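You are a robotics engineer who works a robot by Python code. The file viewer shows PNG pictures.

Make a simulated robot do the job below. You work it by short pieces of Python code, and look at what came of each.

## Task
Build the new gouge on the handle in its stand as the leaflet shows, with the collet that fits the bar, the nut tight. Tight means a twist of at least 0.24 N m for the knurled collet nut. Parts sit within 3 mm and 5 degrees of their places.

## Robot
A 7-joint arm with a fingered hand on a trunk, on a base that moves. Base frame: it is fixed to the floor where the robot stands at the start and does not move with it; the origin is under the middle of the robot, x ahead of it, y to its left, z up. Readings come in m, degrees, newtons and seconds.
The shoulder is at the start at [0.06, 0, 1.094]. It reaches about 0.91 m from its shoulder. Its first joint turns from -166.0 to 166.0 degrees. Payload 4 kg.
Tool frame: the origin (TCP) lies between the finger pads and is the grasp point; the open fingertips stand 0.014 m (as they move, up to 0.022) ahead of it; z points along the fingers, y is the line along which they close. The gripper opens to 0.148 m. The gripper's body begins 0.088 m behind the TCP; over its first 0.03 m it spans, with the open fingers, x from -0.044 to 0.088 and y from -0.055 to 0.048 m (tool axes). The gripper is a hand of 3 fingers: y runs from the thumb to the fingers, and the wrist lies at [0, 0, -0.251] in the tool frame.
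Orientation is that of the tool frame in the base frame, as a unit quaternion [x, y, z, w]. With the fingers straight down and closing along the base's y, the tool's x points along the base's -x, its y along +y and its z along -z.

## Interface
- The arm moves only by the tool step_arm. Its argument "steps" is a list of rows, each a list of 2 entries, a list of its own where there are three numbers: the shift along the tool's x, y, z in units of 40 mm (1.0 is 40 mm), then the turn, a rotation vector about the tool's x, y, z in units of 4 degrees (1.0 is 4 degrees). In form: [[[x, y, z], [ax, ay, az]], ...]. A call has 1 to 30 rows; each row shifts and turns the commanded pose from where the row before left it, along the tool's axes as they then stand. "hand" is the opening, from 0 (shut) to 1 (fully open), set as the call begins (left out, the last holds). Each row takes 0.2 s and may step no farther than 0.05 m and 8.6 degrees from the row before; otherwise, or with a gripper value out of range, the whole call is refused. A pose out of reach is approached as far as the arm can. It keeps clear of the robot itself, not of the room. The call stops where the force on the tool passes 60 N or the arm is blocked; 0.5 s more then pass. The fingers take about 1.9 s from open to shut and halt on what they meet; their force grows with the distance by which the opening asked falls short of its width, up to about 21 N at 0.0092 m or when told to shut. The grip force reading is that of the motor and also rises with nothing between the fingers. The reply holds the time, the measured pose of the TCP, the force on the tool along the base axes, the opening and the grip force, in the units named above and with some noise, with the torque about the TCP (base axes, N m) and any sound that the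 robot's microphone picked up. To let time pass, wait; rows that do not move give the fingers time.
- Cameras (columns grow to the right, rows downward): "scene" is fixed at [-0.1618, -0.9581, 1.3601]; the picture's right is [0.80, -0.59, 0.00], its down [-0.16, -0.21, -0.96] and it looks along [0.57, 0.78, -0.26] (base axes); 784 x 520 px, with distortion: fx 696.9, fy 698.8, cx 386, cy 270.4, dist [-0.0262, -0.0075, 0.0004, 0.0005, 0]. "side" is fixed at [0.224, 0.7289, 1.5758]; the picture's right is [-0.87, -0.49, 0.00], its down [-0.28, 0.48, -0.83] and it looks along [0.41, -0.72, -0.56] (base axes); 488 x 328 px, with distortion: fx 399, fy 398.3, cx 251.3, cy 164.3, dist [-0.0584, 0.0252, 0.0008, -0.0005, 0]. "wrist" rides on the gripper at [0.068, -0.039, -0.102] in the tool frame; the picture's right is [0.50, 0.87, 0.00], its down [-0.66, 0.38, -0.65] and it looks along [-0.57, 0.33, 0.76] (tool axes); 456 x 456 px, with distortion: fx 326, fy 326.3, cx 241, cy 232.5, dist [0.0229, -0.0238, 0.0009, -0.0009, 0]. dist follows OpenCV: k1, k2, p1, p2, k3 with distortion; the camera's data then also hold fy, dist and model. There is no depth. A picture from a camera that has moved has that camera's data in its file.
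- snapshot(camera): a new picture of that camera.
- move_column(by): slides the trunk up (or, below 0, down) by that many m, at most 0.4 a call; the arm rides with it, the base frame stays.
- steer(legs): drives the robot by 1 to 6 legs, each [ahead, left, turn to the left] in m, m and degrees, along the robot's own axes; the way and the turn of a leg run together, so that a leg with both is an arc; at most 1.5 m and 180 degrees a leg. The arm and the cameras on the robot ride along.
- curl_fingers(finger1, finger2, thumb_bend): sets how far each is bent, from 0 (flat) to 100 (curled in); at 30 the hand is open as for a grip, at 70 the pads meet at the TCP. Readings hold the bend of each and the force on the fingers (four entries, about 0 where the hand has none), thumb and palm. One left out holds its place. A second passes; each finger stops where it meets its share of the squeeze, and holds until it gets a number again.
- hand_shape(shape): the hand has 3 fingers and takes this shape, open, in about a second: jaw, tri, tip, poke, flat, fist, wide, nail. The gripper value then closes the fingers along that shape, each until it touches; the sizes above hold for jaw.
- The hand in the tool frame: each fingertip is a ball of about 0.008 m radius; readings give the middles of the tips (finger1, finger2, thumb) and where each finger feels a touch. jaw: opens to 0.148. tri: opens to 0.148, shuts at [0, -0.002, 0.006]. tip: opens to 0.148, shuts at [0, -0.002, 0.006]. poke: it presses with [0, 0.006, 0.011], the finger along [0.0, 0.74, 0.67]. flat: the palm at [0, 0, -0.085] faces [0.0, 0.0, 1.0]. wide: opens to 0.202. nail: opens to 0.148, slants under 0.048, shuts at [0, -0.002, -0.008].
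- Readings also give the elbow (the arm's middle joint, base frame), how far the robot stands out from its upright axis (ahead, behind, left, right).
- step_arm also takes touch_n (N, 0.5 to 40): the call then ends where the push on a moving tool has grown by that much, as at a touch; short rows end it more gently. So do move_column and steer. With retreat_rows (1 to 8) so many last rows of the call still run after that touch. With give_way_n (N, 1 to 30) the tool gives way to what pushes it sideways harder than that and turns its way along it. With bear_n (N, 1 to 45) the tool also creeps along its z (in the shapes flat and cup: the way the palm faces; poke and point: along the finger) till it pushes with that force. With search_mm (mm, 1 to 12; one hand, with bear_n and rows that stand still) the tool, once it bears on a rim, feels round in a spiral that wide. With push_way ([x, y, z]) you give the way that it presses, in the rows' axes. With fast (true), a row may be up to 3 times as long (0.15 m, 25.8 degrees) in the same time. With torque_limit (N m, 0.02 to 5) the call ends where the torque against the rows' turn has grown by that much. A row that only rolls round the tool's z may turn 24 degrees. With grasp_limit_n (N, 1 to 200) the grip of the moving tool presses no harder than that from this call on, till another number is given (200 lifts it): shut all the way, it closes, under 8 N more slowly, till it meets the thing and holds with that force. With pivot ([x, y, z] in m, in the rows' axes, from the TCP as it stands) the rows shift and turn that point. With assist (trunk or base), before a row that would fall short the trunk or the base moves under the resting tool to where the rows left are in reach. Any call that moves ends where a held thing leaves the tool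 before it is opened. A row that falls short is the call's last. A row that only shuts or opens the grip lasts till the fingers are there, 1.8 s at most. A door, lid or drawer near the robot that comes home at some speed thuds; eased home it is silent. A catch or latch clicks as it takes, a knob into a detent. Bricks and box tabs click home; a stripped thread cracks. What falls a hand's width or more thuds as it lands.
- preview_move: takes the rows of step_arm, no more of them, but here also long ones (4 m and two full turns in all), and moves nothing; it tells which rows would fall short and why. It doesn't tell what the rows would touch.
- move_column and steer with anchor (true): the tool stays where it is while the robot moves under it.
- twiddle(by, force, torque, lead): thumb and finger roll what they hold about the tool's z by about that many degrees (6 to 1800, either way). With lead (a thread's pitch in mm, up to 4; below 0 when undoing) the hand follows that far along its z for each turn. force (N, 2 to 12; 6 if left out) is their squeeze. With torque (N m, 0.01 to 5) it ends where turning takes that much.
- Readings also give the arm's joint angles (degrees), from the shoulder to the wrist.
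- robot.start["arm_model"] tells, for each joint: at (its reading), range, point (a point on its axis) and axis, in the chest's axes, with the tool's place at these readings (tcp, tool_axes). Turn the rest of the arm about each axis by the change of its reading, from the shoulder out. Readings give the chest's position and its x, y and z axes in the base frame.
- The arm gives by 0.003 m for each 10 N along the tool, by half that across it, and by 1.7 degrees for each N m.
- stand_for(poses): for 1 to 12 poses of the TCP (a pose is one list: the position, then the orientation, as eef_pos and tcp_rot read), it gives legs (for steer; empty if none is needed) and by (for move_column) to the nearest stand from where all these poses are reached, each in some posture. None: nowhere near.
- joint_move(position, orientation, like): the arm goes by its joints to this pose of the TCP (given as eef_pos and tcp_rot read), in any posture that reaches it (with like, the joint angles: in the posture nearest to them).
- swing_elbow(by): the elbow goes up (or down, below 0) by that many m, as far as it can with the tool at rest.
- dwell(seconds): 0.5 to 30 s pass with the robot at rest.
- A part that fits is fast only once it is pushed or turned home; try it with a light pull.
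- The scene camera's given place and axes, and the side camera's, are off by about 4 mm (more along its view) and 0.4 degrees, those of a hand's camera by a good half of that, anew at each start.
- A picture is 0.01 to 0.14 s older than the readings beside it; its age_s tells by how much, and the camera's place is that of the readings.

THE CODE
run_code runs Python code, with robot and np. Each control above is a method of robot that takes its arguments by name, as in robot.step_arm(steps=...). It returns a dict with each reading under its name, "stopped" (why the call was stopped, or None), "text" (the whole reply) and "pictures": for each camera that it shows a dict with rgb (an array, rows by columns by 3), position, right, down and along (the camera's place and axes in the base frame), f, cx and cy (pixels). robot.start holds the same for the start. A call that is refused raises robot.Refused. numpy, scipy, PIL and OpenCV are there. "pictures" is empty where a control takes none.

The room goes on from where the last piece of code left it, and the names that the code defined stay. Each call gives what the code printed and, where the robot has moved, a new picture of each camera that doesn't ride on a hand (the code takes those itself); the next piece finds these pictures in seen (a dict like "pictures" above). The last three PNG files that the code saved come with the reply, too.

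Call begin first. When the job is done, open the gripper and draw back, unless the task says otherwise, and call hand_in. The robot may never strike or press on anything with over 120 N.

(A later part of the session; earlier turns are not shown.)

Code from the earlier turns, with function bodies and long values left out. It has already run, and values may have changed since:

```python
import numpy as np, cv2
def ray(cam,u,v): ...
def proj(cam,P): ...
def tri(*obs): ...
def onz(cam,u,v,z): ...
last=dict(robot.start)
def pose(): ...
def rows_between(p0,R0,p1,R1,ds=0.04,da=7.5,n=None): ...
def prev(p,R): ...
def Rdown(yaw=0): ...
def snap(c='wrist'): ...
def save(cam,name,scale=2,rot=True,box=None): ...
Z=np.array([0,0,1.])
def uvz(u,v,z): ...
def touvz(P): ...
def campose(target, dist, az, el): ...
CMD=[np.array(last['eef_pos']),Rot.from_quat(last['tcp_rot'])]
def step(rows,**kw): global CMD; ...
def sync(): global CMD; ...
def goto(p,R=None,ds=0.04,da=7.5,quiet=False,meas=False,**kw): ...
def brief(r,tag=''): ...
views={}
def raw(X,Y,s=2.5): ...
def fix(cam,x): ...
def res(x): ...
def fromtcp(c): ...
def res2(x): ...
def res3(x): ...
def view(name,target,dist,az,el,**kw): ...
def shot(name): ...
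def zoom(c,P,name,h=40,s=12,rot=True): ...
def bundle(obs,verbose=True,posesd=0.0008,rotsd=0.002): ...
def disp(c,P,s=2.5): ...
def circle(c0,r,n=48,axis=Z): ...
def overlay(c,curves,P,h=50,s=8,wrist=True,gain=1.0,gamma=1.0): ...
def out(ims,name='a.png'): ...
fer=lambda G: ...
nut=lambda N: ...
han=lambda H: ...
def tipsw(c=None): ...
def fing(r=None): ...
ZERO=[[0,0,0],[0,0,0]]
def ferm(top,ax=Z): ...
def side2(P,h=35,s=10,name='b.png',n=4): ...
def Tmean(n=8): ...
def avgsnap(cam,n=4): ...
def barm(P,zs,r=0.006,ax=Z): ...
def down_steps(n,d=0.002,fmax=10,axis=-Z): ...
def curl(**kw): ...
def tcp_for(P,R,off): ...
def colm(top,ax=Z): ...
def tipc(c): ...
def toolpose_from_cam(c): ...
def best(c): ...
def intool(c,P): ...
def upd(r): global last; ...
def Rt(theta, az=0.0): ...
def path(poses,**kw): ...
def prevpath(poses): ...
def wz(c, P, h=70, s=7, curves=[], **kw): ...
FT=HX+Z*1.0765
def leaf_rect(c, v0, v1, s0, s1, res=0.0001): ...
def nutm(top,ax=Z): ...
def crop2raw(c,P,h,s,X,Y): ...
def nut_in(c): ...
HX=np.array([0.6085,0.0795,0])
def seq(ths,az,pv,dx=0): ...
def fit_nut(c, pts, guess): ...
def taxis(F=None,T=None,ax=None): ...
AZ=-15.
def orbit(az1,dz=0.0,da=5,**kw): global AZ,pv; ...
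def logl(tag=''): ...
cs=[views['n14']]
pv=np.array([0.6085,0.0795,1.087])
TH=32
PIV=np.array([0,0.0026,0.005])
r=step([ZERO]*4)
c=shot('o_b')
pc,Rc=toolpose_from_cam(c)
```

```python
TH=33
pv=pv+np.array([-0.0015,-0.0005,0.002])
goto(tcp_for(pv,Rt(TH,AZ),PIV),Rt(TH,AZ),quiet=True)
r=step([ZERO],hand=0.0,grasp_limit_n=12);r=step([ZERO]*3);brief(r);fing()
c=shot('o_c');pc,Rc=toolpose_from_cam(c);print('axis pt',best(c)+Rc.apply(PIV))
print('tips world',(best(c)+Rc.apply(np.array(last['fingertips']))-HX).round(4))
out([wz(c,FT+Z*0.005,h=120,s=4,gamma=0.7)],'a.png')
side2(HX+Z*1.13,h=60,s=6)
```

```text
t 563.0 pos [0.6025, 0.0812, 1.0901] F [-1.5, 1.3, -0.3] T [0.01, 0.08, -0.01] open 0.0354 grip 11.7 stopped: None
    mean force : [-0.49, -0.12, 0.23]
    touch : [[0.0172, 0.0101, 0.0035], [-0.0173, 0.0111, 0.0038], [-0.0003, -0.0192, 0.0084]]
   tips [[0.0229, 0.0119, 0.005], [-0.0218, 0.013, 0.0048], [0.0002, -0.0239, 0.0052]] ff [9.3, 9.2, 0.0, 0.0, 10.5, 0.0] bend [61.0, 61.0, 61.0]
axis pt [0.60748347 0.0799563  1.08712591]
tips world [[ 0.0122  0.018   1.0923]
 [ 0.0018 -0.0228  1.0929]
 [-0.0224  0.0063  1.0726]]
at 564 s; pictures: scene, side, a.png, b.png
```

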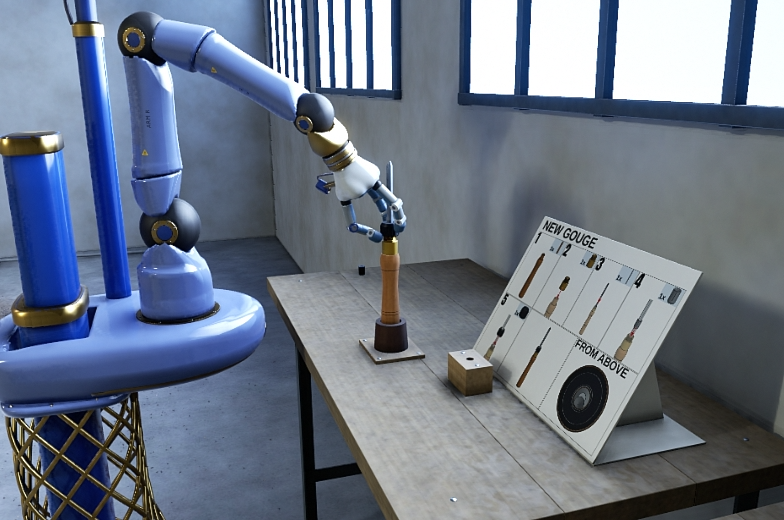

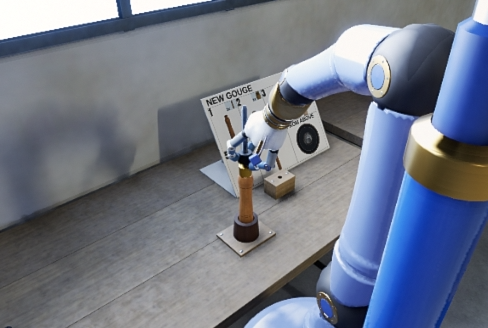

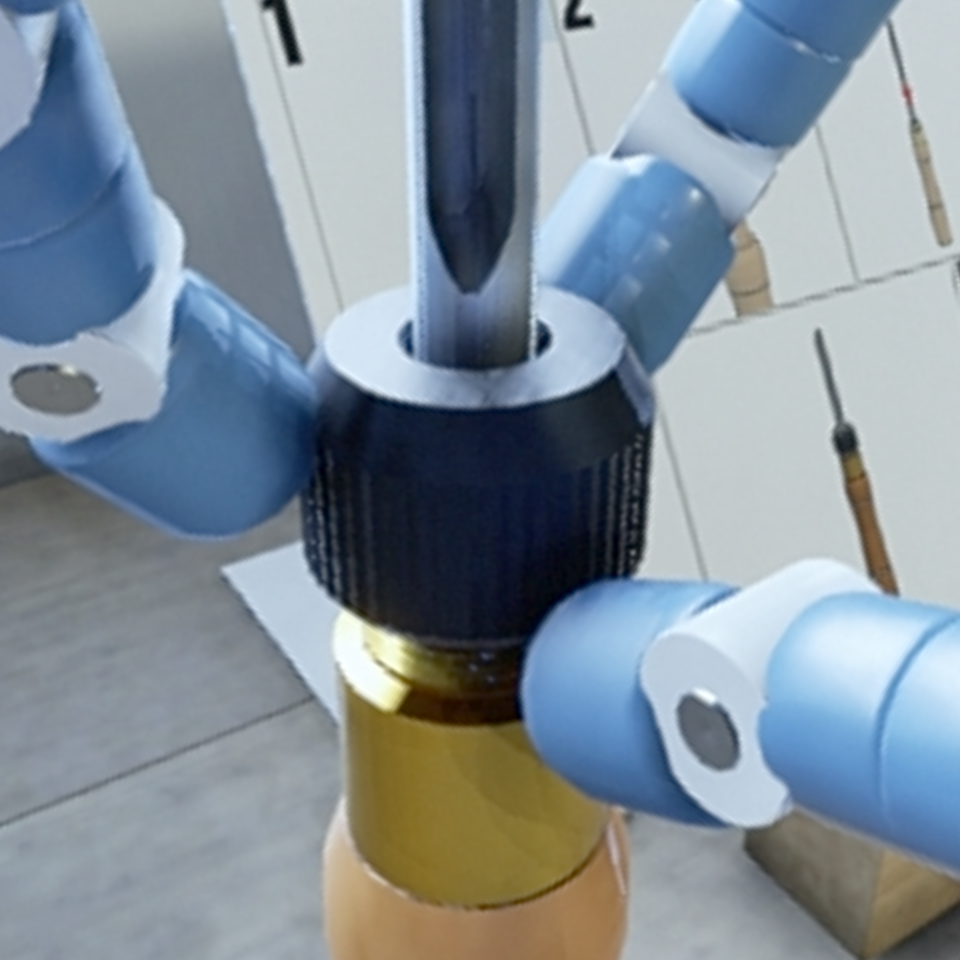

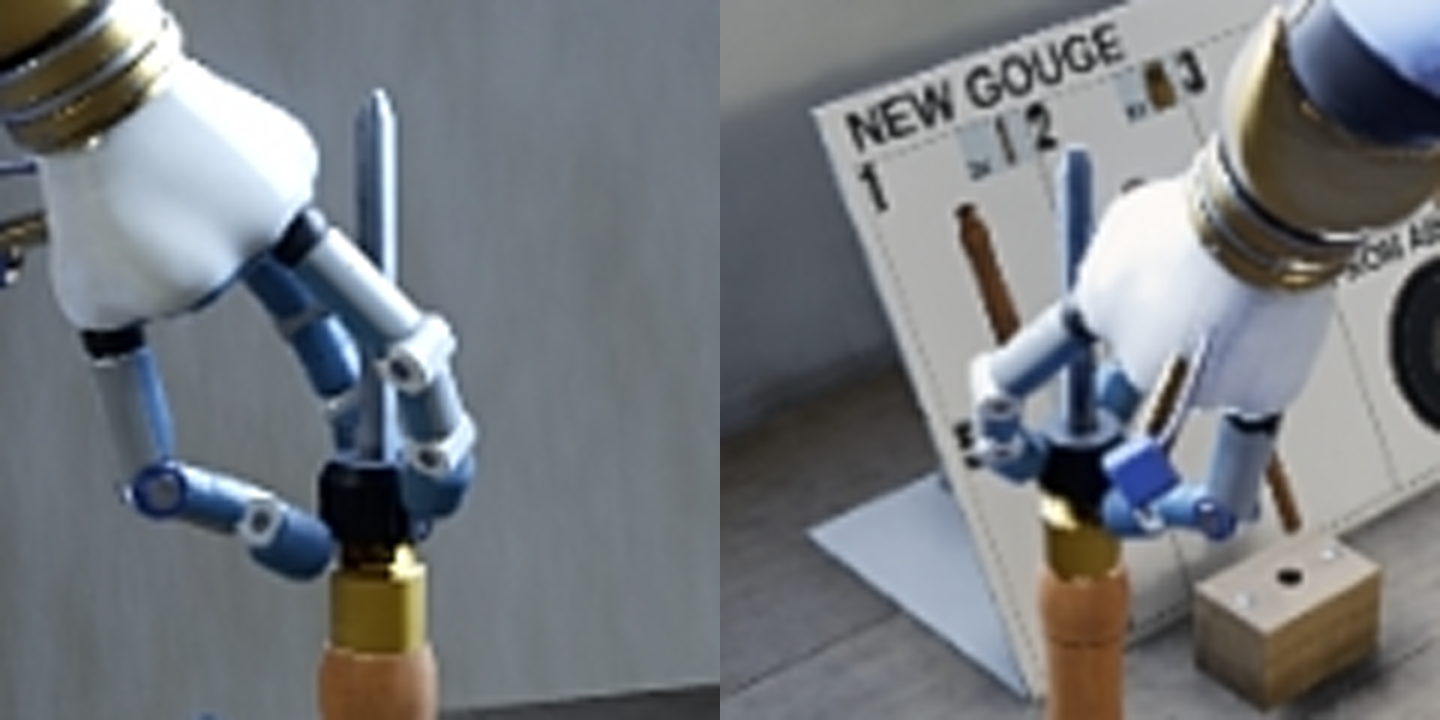

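```python
def hold(): goto(tcp_for(pv,Rt(TH,AZ),PIV),Rt(TH,AZ),quiet=True,ds=0.003)
def release(h=0.42):
    r=step([ZERO],hand=h);r=step([ZERO]*2);return r
def grip(lim=200):
    r=step([ZERO],hand=0.0,grasp_limit_n=lim);r=step([ZERO]*3);return r
def setF(Fd,n=5,k=2200.,tol=1.2,lim=0.002):
    global pv
    for i in range(n):
        r=step([ZERO]*2);Fz=r['mean force'][2]
        if abs(Fz-Fd)<tol:break
        pv=pv+Z*np.clip((Fz-Fd)/k,-lim,lim);hold()
    return Fz
release(0.36);pv=pv+Z*0.003;hold()
r=orbit(20,da=7)
r=grip(18);brief(r);fing()
print(setF(10),pv);logl();fing();print(last['touch'])
cs=[shot('p0')]
for a in (10,-10,-30,-50):
    r=orbit(a,dz=(a-AZ)/360*0.0015,da=4);F,t=logl();
    if r['stopped'] or abs(t)>0.2:break
    setF(10,n=2);print('   pv',pv.round(4))
    if a in(-10,-50):cs.append(shot('p%d'%-a))
fing();print(last['touch'])
out([wz(k,FT+Z*0.01,h=100,s=3,gamma=0.7) for k in cs],'a.png')
side2(HX+Z*1.13,h=60,s=6)
```

```text
t 569.5 pos [0.601, 0.079, 1.0953] F [0.3, 0.5, 1.7] T [0.01, 0.08, 0.01] open 0.0359 grip 12.4 stopped: None
    mean force : [0.18, 0.04, 1.27]
    touch : [[0.017, 0.0087, 0.0058], [-0.0161, 0.0084, 0.0063], [0.0001, -0.0196, 0.0078]]
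   tips [[0.0199, 0.012, 0.0062], [-0.0195, 0.0119, 0.0042], [-0.0002, -0.0244, 0.0049]] ff [10.5, 11.1, 0.0, 0.0, 10.0, 0.0] bend [62.0, 62.0, 60.0]
9.33 [0.607 0.079 1.088]
 az 20 F [ 0.7  -0.13  9.73] Tax -0.011 T [ 0.053  0.05  -0.013] ff [17.3, 17.1, 14.9] pinch [0.6054 0.0794 1.091 ] q [13.8, 4.1, -24.4, 115.1, 40.0, 60.0, -98.1]
   tips [[0.0211, 0.0129, 0.0055], [-0.0195, 0.0119, 0.0042], [0.0001, -0.023, 0.0036]] ff [17.3, 17.1, 0.0, 0.1, 14.9, 0.0] bend [62.0, 62.0, 60.0]
[[0.0163, 0.0092, 0.0066], [-0.0164, 0.0086, 0.0059], [-0.0009, -0.0183, 0.0077]]
 az 10 F [-0.6  -0.4  11.83] Tax 0.031 T [0.013 0.06  0.03 ] ff [16.3, 16.8, 16.1] pinch [0.6066 0.0807 1.0911] q [12.2, -0.1, -23.5, 119.6, 38.8, 51.9, -87.2]
   pv [0.607  0.079  1.0886]
 az -10 F [0.47 0.3  8.4 ] Tax 0.041 T [0.023 0.053 0.043] ff [9.3, 10.6, 11.2] pinch [0.6058 0.0802 1.0918] q [11.0, -6.9, -18.0, 126.3, 30.4, 37.3, -59.7]
   pv [0.607  0.079  1.0878]
 az -30 F [-0.37  0.6  10.07] Tax 0.051 T [ 0.083 -0.01   0.053] ff [11.7, 12.5, 13.0] pinch [0.6074 0.0804 1.0923] q [16.6, -10.1, -4.4, 129.7, 10.8, 28.2, -19.0]
   pv [0.607  0.079  1.0877]
 az -50 F [-0.2   0.1  10.83] Tax 0.03 T [ 0.043 -0.017  0.03 ] ff [11.4, 12.9, 12.2] pinch [0.607  0.0819 1.0906] q [28.1, -10.0, 14.9, 129.3, -14.3, 29.3, 28.3]
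   pv [0.607  0.079  1.0876]
   tips [[0.0206, 0.012, 0.0052], [-0.0195, 0.0119, 0.0042], [-0.0004, -0.0231, 0.0048]] ff [11.4, 12.9, 0.0, 0.0, 12.3, 0.1] bend [62.0, 62.0, 60.0]
[[0.017, 0.0089, 0.0076], [-0.0159, 0.0083, 0.0057], [-0.0001, -0.0191, 0.0082]]
at 588 s; pictures: scene, side, a.png, b.png
```

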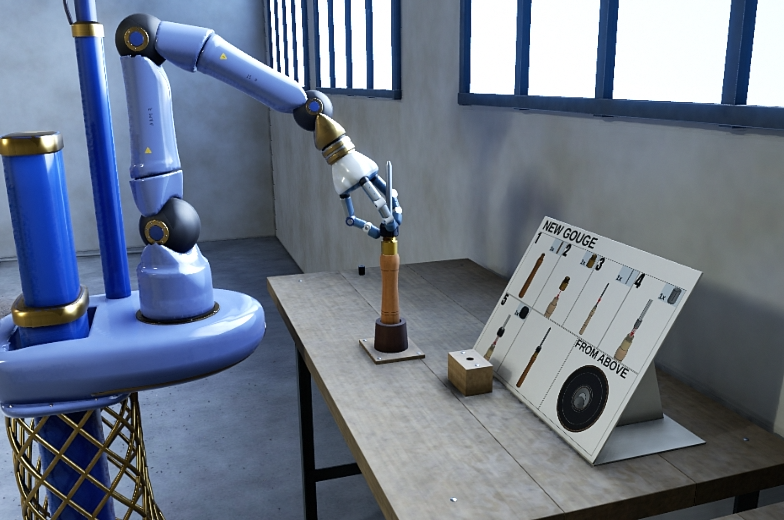

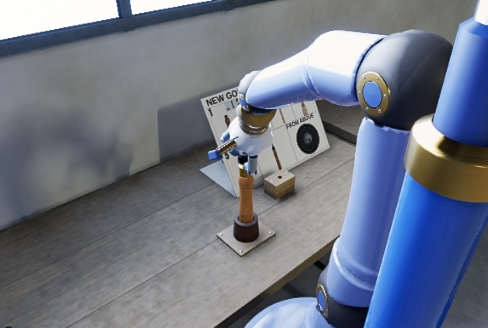

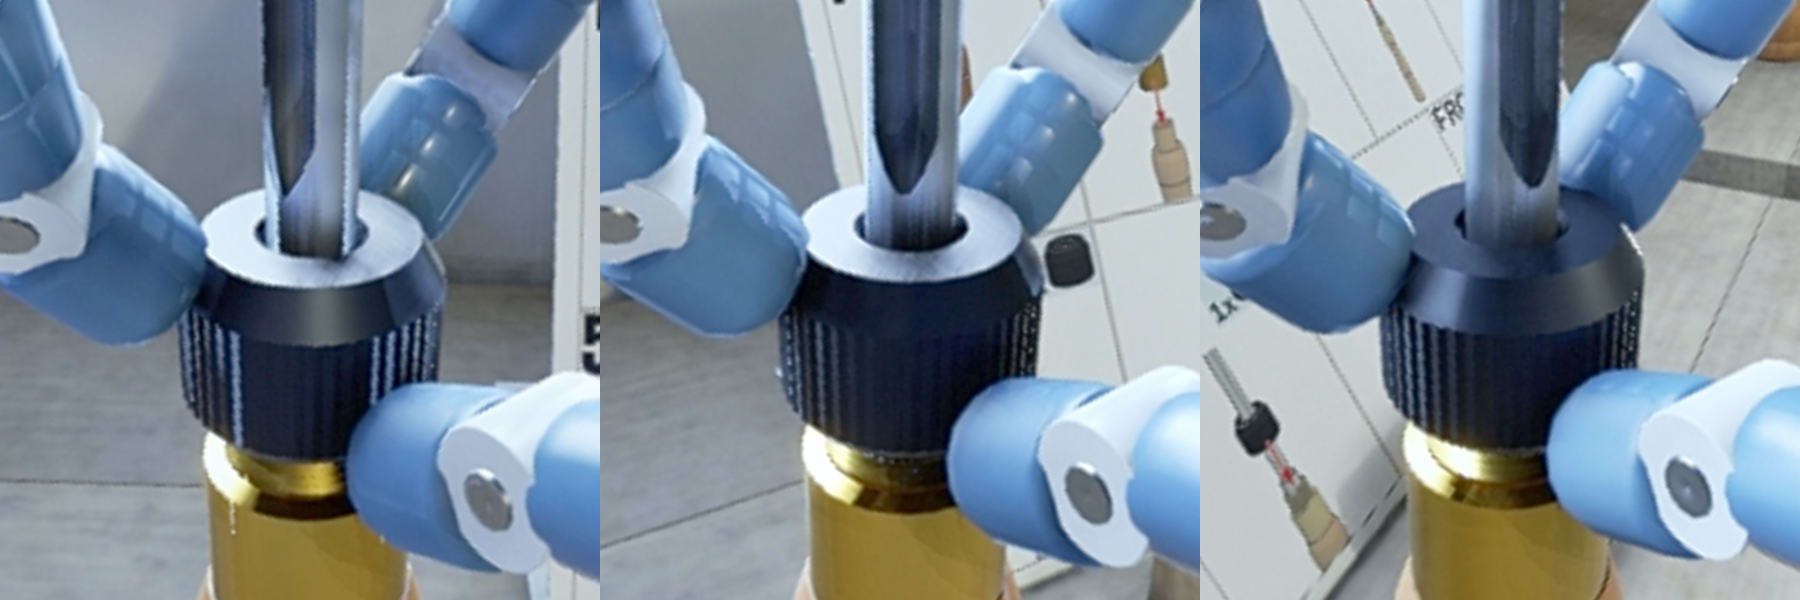

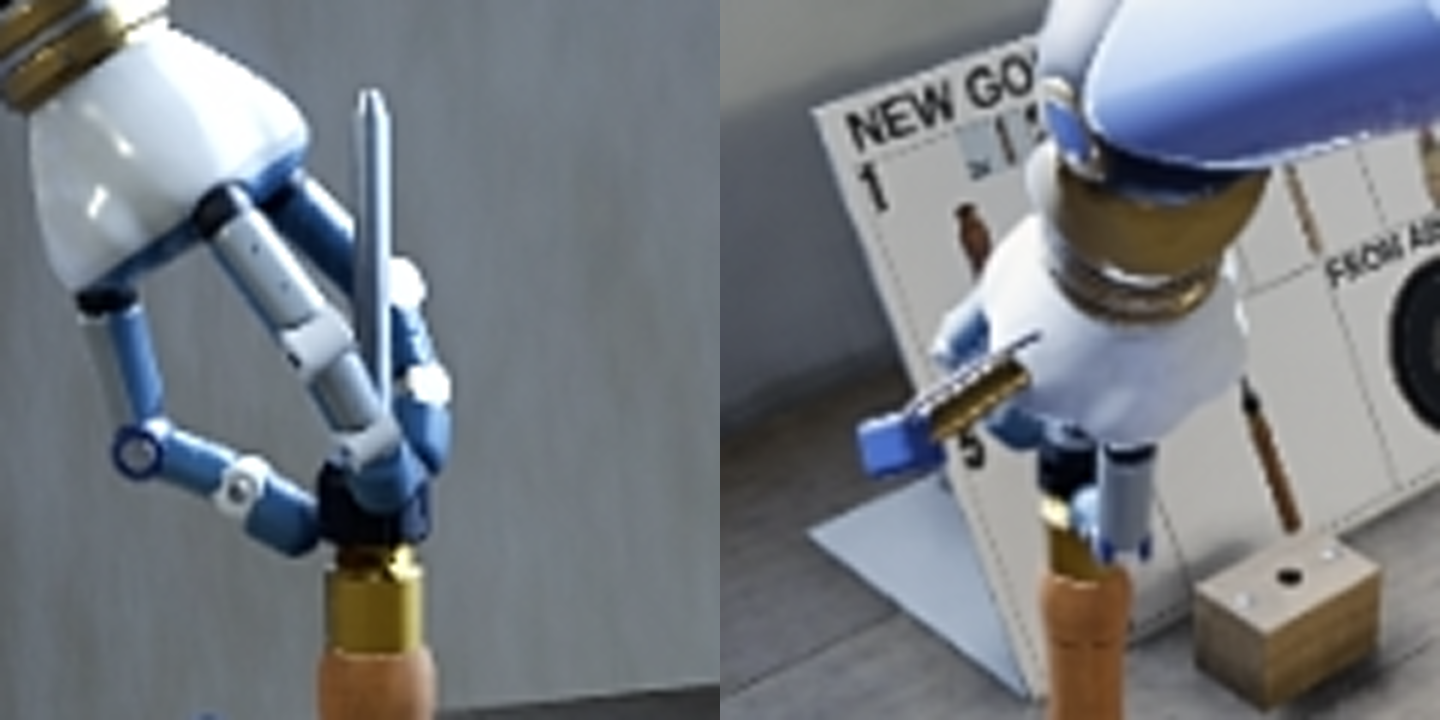

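```python
TURN=70+70.
def run_to(az_end,Fd=10,chunk=30,tmax=0.075):
    global TURN
    hi=0
    while AZ>az_end+0.5:
        a0=AZ;a=max(az_end,AZ-chunk)
        r=orbit(a,dz=(a-AZ)/360*0.0015,da=4);TURN+=a0-AZ
        F,T=Tmean(4);t=taxis(F,T);print('  az',round(AZ),'turn',round(TURN),'F',F,'Tax',round(t,3),'ff',[last['finger forces'][i] for i in(0,1,4)],'pv',pv[2].round(4),'z',round((np.array(last['eef_pos'])+pose()[1].apply(PIV))[2],4))
        if r['stopped']:return 'stopped'
        if t>tmax:
            hi+=1
            if hi>=2 or t>tmax*1.5:return 'torque'
        else: hi=0
        setF(Fd,n=2,tol=1.5)
    return 'end'
def unload_release():
    global pv
    setF(1,n=4,lim=0.003);z=pv[2];release(0.4);return z
def back(az,zg,look=None):
    global pv
    pv=np.array([pv[0],pv[1],zg]);hold()
    c=None
    if look is not None:
        orbit(look,da=7);c=shot('look%d'%len(views));c['scene']=avgsnap('scene')
    orbit(az,da=7);return c
print(run_to(-140));print(last['joint angles']);print('neutral',unload_release())
looks=[views['o_b']]
looks.append(back(70,1.0915,look=-15));print(last['joint angles'])
grip(18);setF(10);print(last['touch'])
print(run_to(-140));print('neutral',unload_release())
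looks.append(back(-15,1.0905,look=-15))
out([wz(k,FT+Z*0.01,h=75,s=4,gamma=0.7) for k in looks],'a.png')
```

```text
az -80 turn 170 F [-0.3   0.5  11.18] Tax 0.023 ff [11.0, 14.0, 12.2] pv 1.0875 z 1.0916
  az -110 turn 200 F [ 0.68  0.78 10.65] Tax 0.008 ff [11.7, 13.6, 12.4] pv 1.0874 z 1.0917
  az -140 turn 230 F [ 0.12  0.92 12.1 ] Tax 0.033 ff [12.6, 13.7, 11.7] pv 1.0872 z 1.0922
end
[22.9, 23.2, 29.7, 91.9, -37.0, 90.5, 134.5]
neutral 1.092624242424242
[20.3, 23.5, -18.4, 89.2, 32.3, 91.0, -134.2]
[[0.0152, 0.0087, 0.0065], [-0.017, 0.0097, 0.0071], [-0.0002, -0.0182, 0.0083]]
  az 40 turn 260 F [ 0.23  0.23 11.15] Tax 0.022 ff [16.5, 16.6, 15.2] pv 1.0874 z 1.0907
  az 10 turn 290 F [-0.42  0.08  9.57] Tax 0.024 ff [7.8, 6.9, 7.2] pv 1.0872 z 1.0904
  az -20 turn 320 F [0.43 0.85 9.88] Tax 0.02 ff [8.7, 7.5, 6.9] pv 1.0871 z 1.0897
  az -50 turn 350 F [0.18 0.57 6.98] Tax 0.028 ff [5.5, 4.4, 3.6] pv 1.087 z 1.0909
  az -80 turn 380 F [0.57 0.98 8.23] Tax 0.021 ff [6.3, 5.8, 3.1] pv 1.0854 z 1.0903
  az -110 turn 410 F [0.55 0.08 7.72] Tax 0.02 ff [6.9, 4.9, 3.3] pv 1.0852 z 1.0907
  az -140 turn 440 F [0.68 0.65 9.32] Tax 0.04 ff [8.0, 4.3, 3.6] pv 1.0844 z 1.0896
end
neutral 1.0910977272727276
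at 658 s; pictures: scene, side, a.png
```

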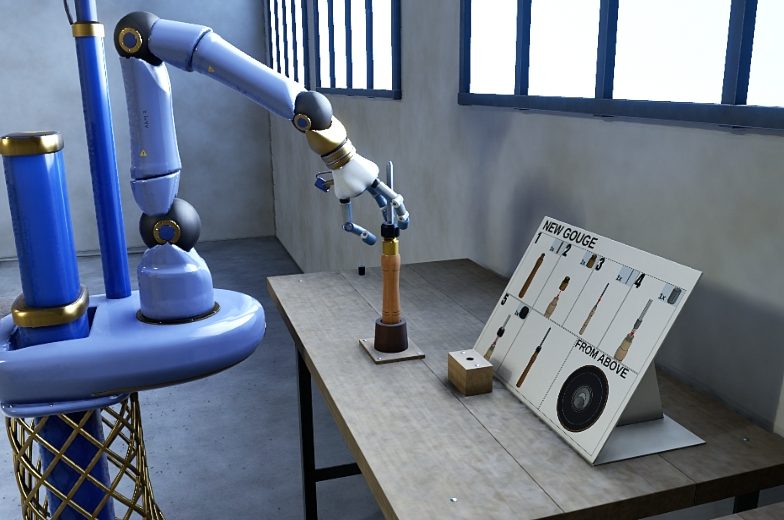

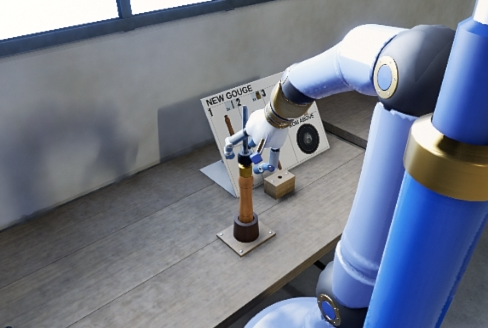

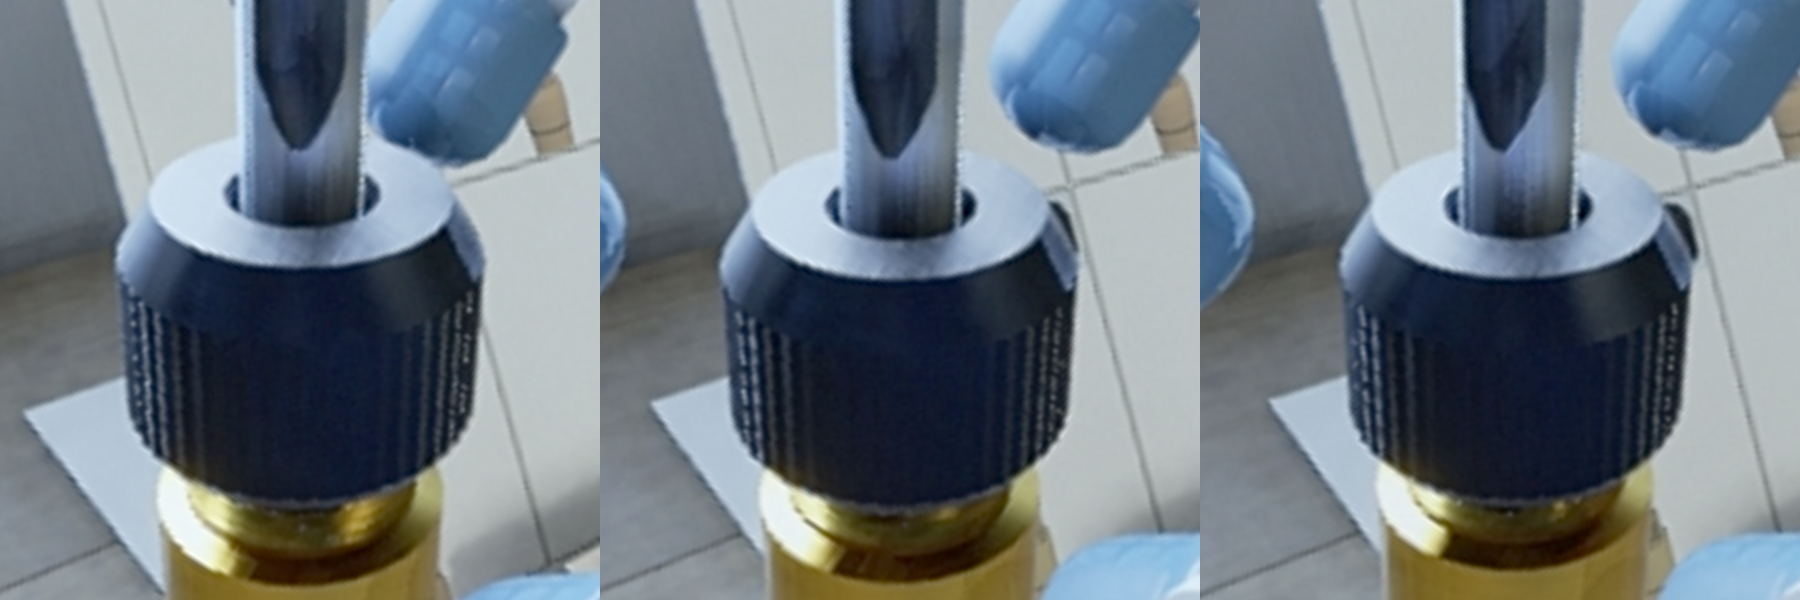

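```python
zg=1.0905
for k in range(2):
    back(70,zg)
    grip(18);setF(11);print(last['touch'])
    t0=TURN;res_=run_to(-140,Fd=11);print(res_);print('neutral',unload_release())
    zg-=(TURN-t0)/360*0.0015
    looks.append(back(-15,zg,look=-15))
    if res_!='end':break
out([wz(k,FT+Z*0.01,h=75,s=4,gamma=0.7) for k in looks[-3:]],'a.png')
out([overlay(k['scene'],[],HX+Z*1.07,h=30,s=10,wrist=False,gamma=0.8) for k in looks[-3:]],'b.png')
```

```text
[[0.0141, 0.0092, 0.0057], [-0.0198, 0.0133, 0.0082], [-0.0013, -0.0177, 0.0079]]
  az 40 turn 470 F [-0.65  0.27  9.05] Tax 0.035 ff [5.6, 8.9, 2.9] pv 1.0848 z 1.0901
  az 10 turn 500 F [-0.2   0.52 11.92] Tax 0.019 ff [16.0, 20.5, 11.6] pv 1.0837 z 1.0891
  az -20 turn 530 F [-0.05  0.28 12.23] Tax 0.034 ff [15.7, 19.6, 13.3] pv 1.0836 z 1.0898
  az -50 turn 560 F [0.88 0.88 9.57] Tax 0.032 ff [16.0, 16.4, 15.1] pv 1.0844 z 1.0893
  az -80 turn 590 F [ 1.18  0.9  10.85] Tax 0.052 ff [16.3, 18.1, 16.5] pv 1.0835 z 1.0901
  az -110 turn 620 F [ 0.92  0.6  10.8 ] Tax 0.002 ff [16.3, 19.3, 17.4] pv 1.0834 z 1.0895
  az -140 turn 650 F [ 1.03  0.2  10.9 ] Tax 0.03 ff [16.0, 19.3, 16.7] pv 1.0833 z 1.0891
end
neutral 1.0887113636363643
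[[0.014, 0.0101, 0.0071], [-0.0202, 0.0131, 0.0094], [-0.002, -0.0162, 0.0084]]
  az 40 turn 680 F [-0.6   0.43 10.58] Tax 0.011 ff [7.1, 10.0, 3.6] pv 1.0838 z 1.0886
  az 10 turn 710 F [-0.35  0.52  9.52] Tax 0.037 ff [7.5, 9.2, 2.2] pv 1.0836 z 1.0897
  az -20 turn 740 F [ 0.25  0.52 10.02] Tax 0.042 ff [7.9, 9.4, 2.1] pv 1.0827 z 1.0872
  az -50 turn 770 F [0.15 0.4  9.25] Tax 0.04 ff [7.4, 9.6, 2.6] pv 1.0826 z 1.0894
  az -80 turn 800 F [0.35 0.25 9.68] Tax 0.028 ff [7.4, 9.8, 2.6] pv 1.0824 z 1.0881
  az -110 turn 830 F [ 1.58  0.52 11.2 ] Tax 0.047 ff [7.5, 10.8, 3.3] pv 1.0816 z 1.0884
  az -140 turn 860 F [ 1.4   0.98 11.05] Tax 0.021 ff [7.2, 10.4, 3.7] pv 1.0815 z 1.0878
end
neutral 1.087013636363637
at 767 s; pictures: scene, side, a.png, b.png
```

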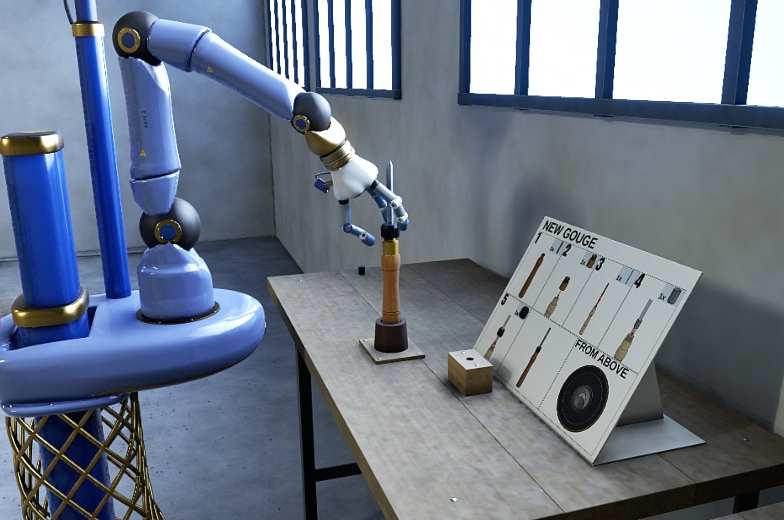

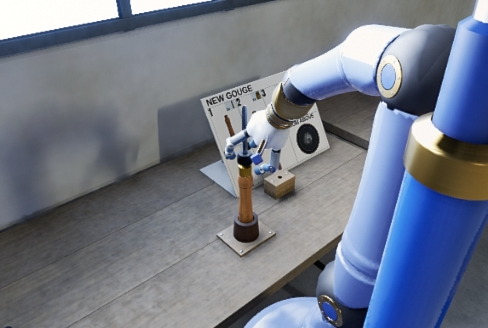

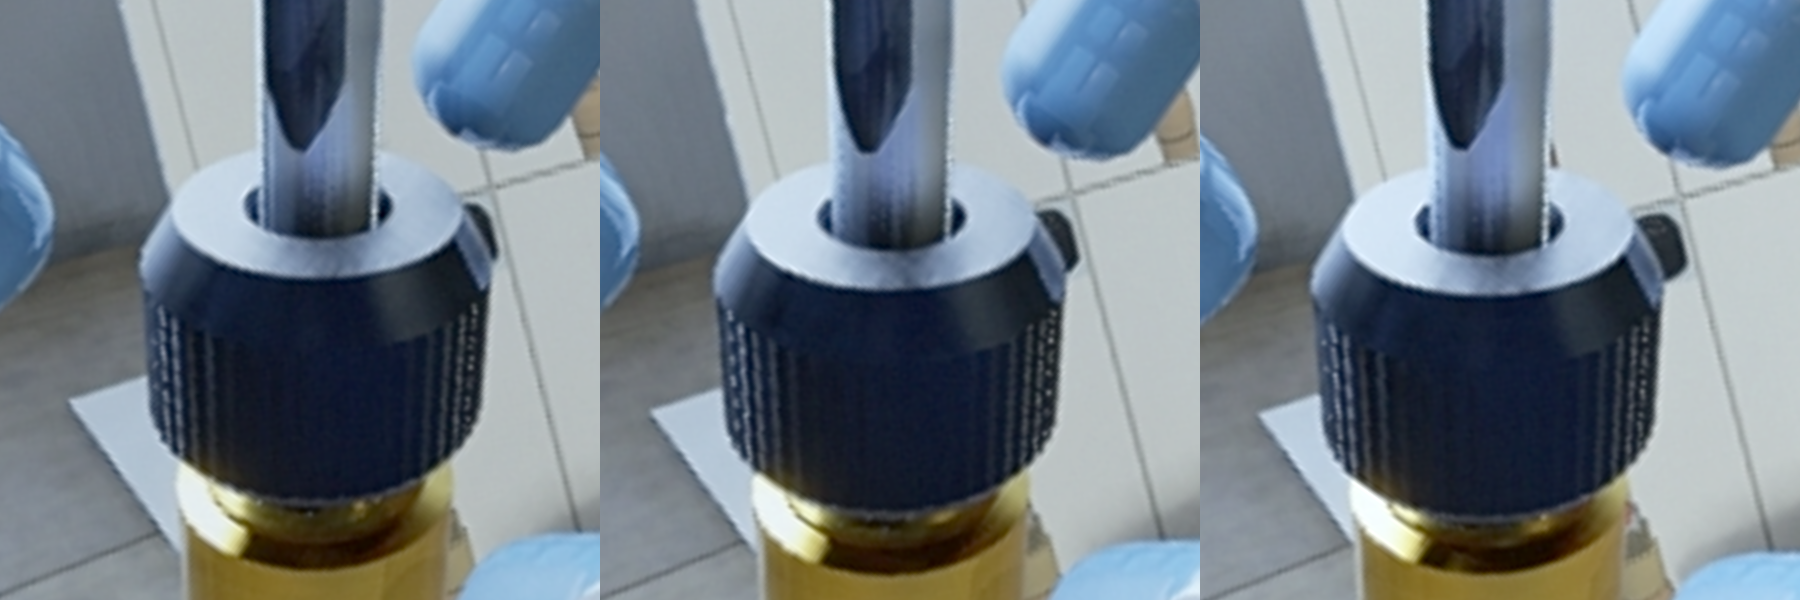

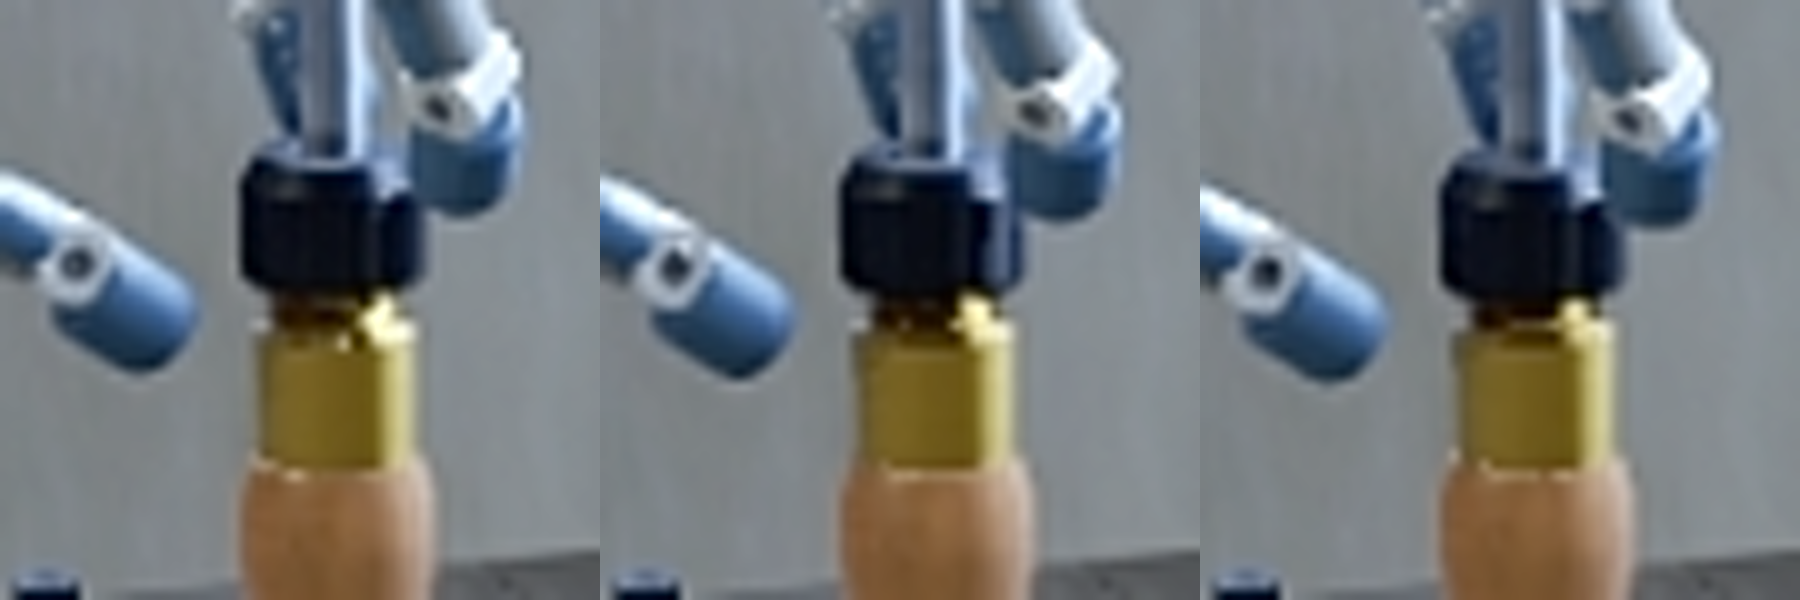

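```python
pv=np.array([0.609,0.0788,pv[2]])
for k in range(1):
    back(70,zg)
    grip(18);setF(12);print(last['touch'])
    t0=TURN;res_=run_to(-140,Fd=12,chunk=20,tmax=0.065);print(res_);print('neutral',unload_release())
    zg-=(TURN-t0)/360*0.0015
    looks.append(back(-15,zg,look=-15))
    if res_!='end':break
out([wz(k,FT+Z*0.01,h=75,s=4,gamma=0.7) for k in looks[-3:]],'a.png')
out([overlay(k['scene'],[],HX+Z*1.07,h=30,s=10,wrist=False,gamma=0.8) for k in looks[-3:]],'b.png')
```

```text
[[0.015, 0.0085, 0.0087], [-0.017, 0.0099, 0.0081], [-0.0009, -0.0168, 0.0083]]
  az 50 turn 880 F [0.62 0.05 9.98] Tax 0.044 ff [6.8, 8.2, 2.6] pv 1.0837 z 1.0895
  az 30 turn 900 F [-0.18  0.77 11.68] Tax 0.028 ff [6.8, 8.3, 3.5] pv 1.0827 z 1.0891
  az 10 turn 920 F [ 0.2   1.35 12.  ] Tax 0.032 ff [8.0, 7.6, 3.4] pv 1.0826 z 1.0897
  az -10 turn 940 F [ 0.28  0.85 11.55] Tax 0.048 ff [7.4, 7.9, 3.5] pv 1.0825 z 1.0889
  az -30 turn 960 F [0.07 0.98 9.93] Tax 0.049 ff [7.0, 7.6, 3.7] pv 1.0824 z 1.0905
  az -50 turn 980 F [ 0.48  0.25 12.38] Tax 0.054 ff [8.0, 8.9, 4.0] pv 1.0813 z 1.0887
  az -70 turn 1000 F [ 1.02  0.6  12.8 ] Tax 0.047 ff [8.7, 8.1, 3.7] pv 1.0812 z 1.0895
  az -90 turn 1020 F [ 0.3   0.18 11.05] Tax 0.047 ff [7.6, 8.0, 3.6] pv 1.0811 z 1.0897
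  az -110 turn 1040 F [ 0.95  0.1  12.42] Tax 0.026 ff [8.3, 8.4, 3.9] pv 1.081 z 1.0893
  az -130 turn 1060 F [ 0.12  0.25 13.35] Tax 0.025 ff [8.6, 8.9, 4.1] pv 1.0809 z 1.0881
  az -140 turn 1070 F [ 0.8   0.78 13.98] Tax 0.045 ff [8.4, 9.0, 4.4] pv 1.0809 z 1.0879
end
neutral 1.087724999999999
at 823 s; pictures: scene, side, a.png, b.png
```

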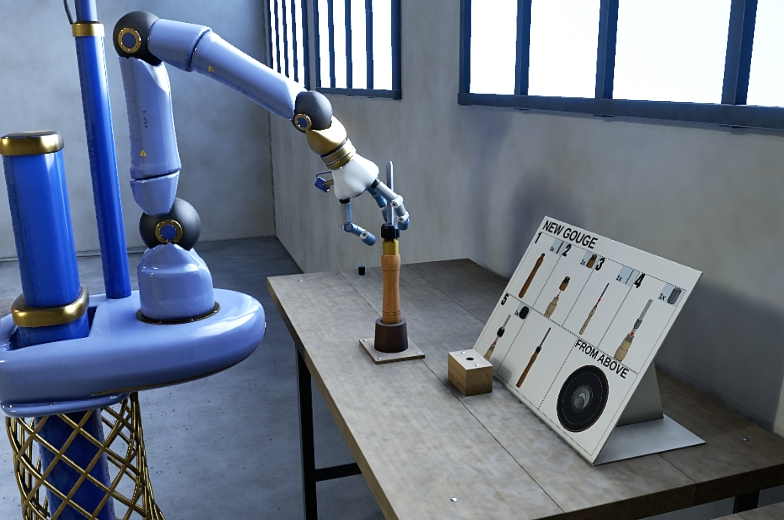

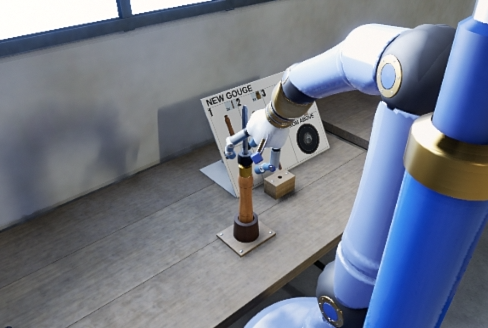

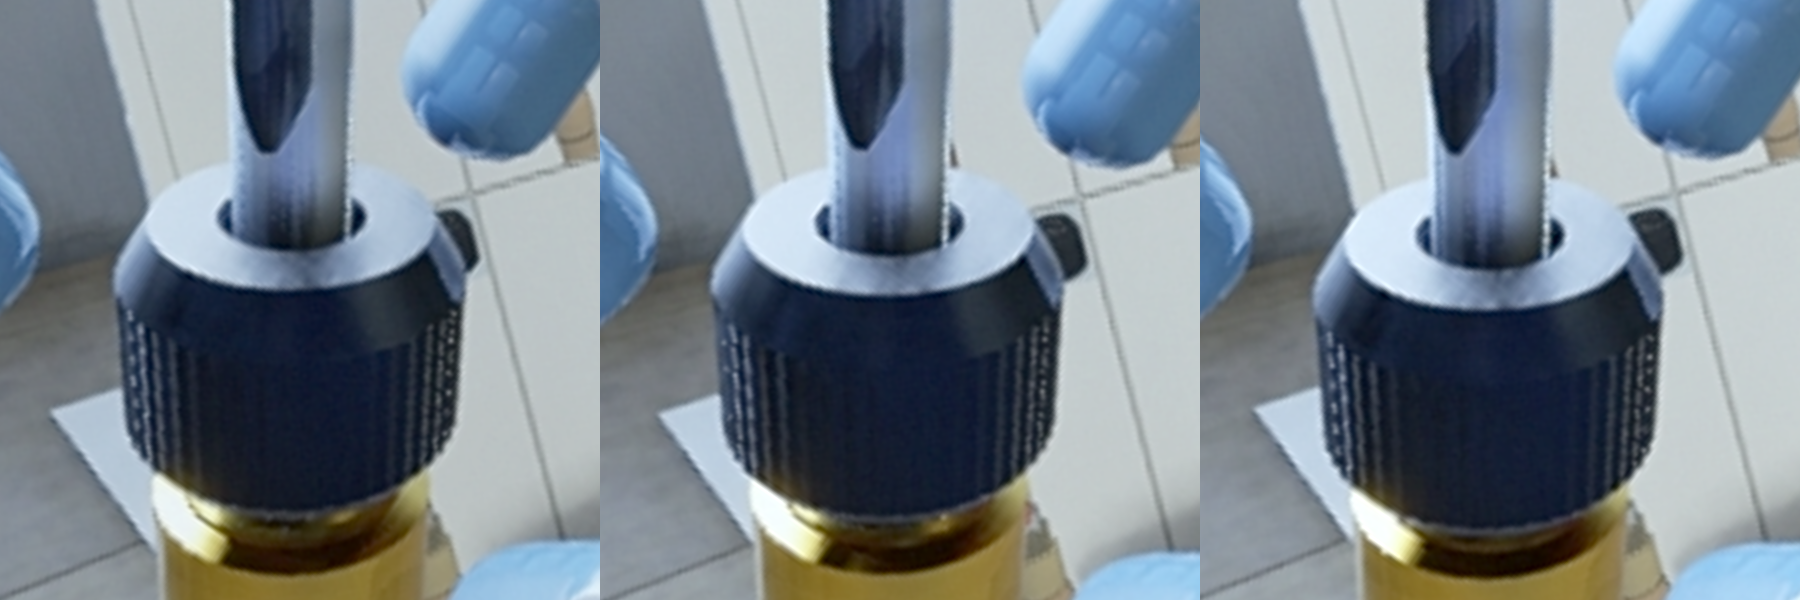

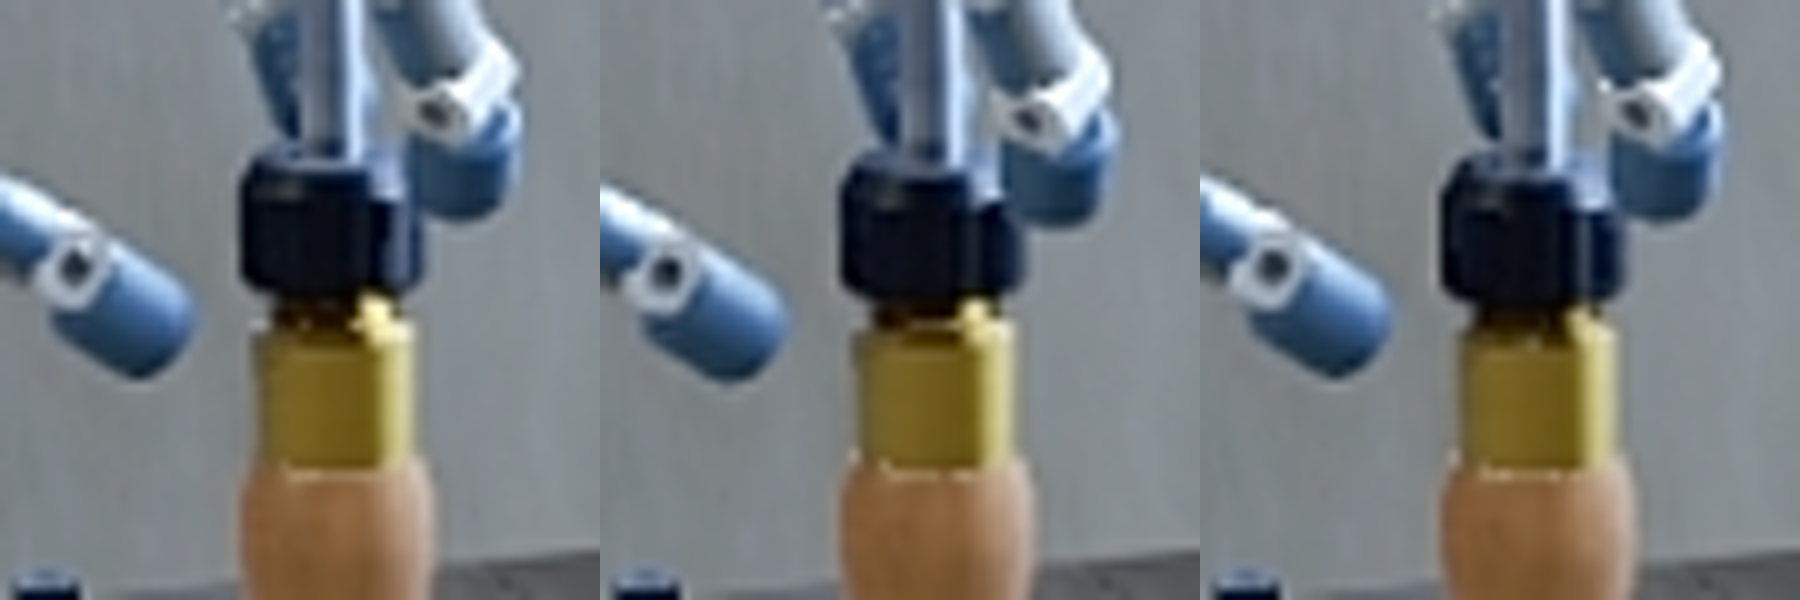

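```python
zg=1.0842
for k in range(1):
    back(70,zg)
    grip(200);setF(12);print(last['touch']);fing()
    t0=TURN;res_=run_to(-140,Fd=12,chunk=15,tmax=0.07);print(res_)
    c=shot('q0')
    if res_!='end':break
    print('neutral',unload_release())
    zg-=(TURN-t0)/360*0.0015
    looks.append(back(-15,zg,look=-15))
out([wz(k,FT+Z*0.01,h=75,s=4,gamma=0.7) for k in looks[-2:]+[c]],'a.png')
```

```text
[[0.0129, 0.0113, 0.0056], [-0.0201, 0.0134, 0.0069], [-0.0011, -0.0138, 0.007]]
   tips [[0.0178, 0.0121, 0.0056], [-0.024, 0.0153, 0.0052], [-0.0005, -0.0185, 0.0038]] ff [13.0, 15.4, 0.0, 0.1, 8.2, 0.0] bend [63.0, 59.0, 63.0]
  az 55 turn 1085 F [ 0.7  -0.12 12.6 ] Tax 0.041 ff [20.0, 22.8, 10.5] pv 1.0785 z 1.0858
  az 40 turn 1100 F [-0.05 -0.25 11.7 ] Tax 0.036 ff [20.3, 21.9, 9.6] pv 1.0785 z 1.0869
  az 25 turn 1115 F [-0.4   0.52 10.95] Tax 0.002 ff [12.6, 14.1, 4.6] pv 1.0784 z 1.0862
  az 10 turn 1130 F [-0.05  0.35 10.95] Tax 0.03 ff [12.6, 14.9, 4.7] pv 1.0783 z 1.0862
  az -5 turn 1145 F [-0.18  0.17 11.2 ] Tax 0.031 ff [13.0, 14.6, 4.6] pv 1.0783 z 1.0862
  az -20 turn 1160 F [ 0.12  0.5  12.8 ] Tax 0.024 ff [13.0, 15.1, 4.7] pv 1.0782 z 1.0881
  az -35 turn 1175 F [-0.42  0.65 10.78] Tax 0.049 ff [12.2, 14.2, 4.6] pv 1.0781 z 1.0864
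  az -50 turn 1190 F [-0.08  0.25 10.32] Tax 0.048 ff [12.7, 14.1, 4.5] pv 1.0781 z 1.0867
  az -65 turn 1205 F [ 0.32 -0.12 11.02] Tax 0.024 ff [12.7, 14.5, 3.9] pv 1.078 z 1.0857
  az -80 turn 1220 F [ 1.23  0.65 11.58] Tax 0.032 ff [13.5, 14.4, 4.1] pv 1.078 z 1.0864
  az -95 turn 1235 F [ 1.83  0.45 11.7 ] Tax 0.036 ff [10.8, 11.2, 3.9] pv 1.0779 z 1.0867
  az -110 turn 1250 F [ 1.75  1.08 11.48] Tax 0.029 ff [10.1, 11.2, 4.3] pv 1.0778 z 1.0866
  az -125 turn 1265 F [ 1.15  0.5  11.45] Tax 0.039 ff [9.4, 11.6, 4.3] pv 1.0778 z 1.0858
  az -140 turn 1280 F [-0.3   0.05 11.9 ] Tax 0.039 ff [9.3, 11.5, 3.2] pv 1.0777 z 1.086
end
neutral 1.0842704545454536
at 888 s; pictures: scene, side, a.png
```

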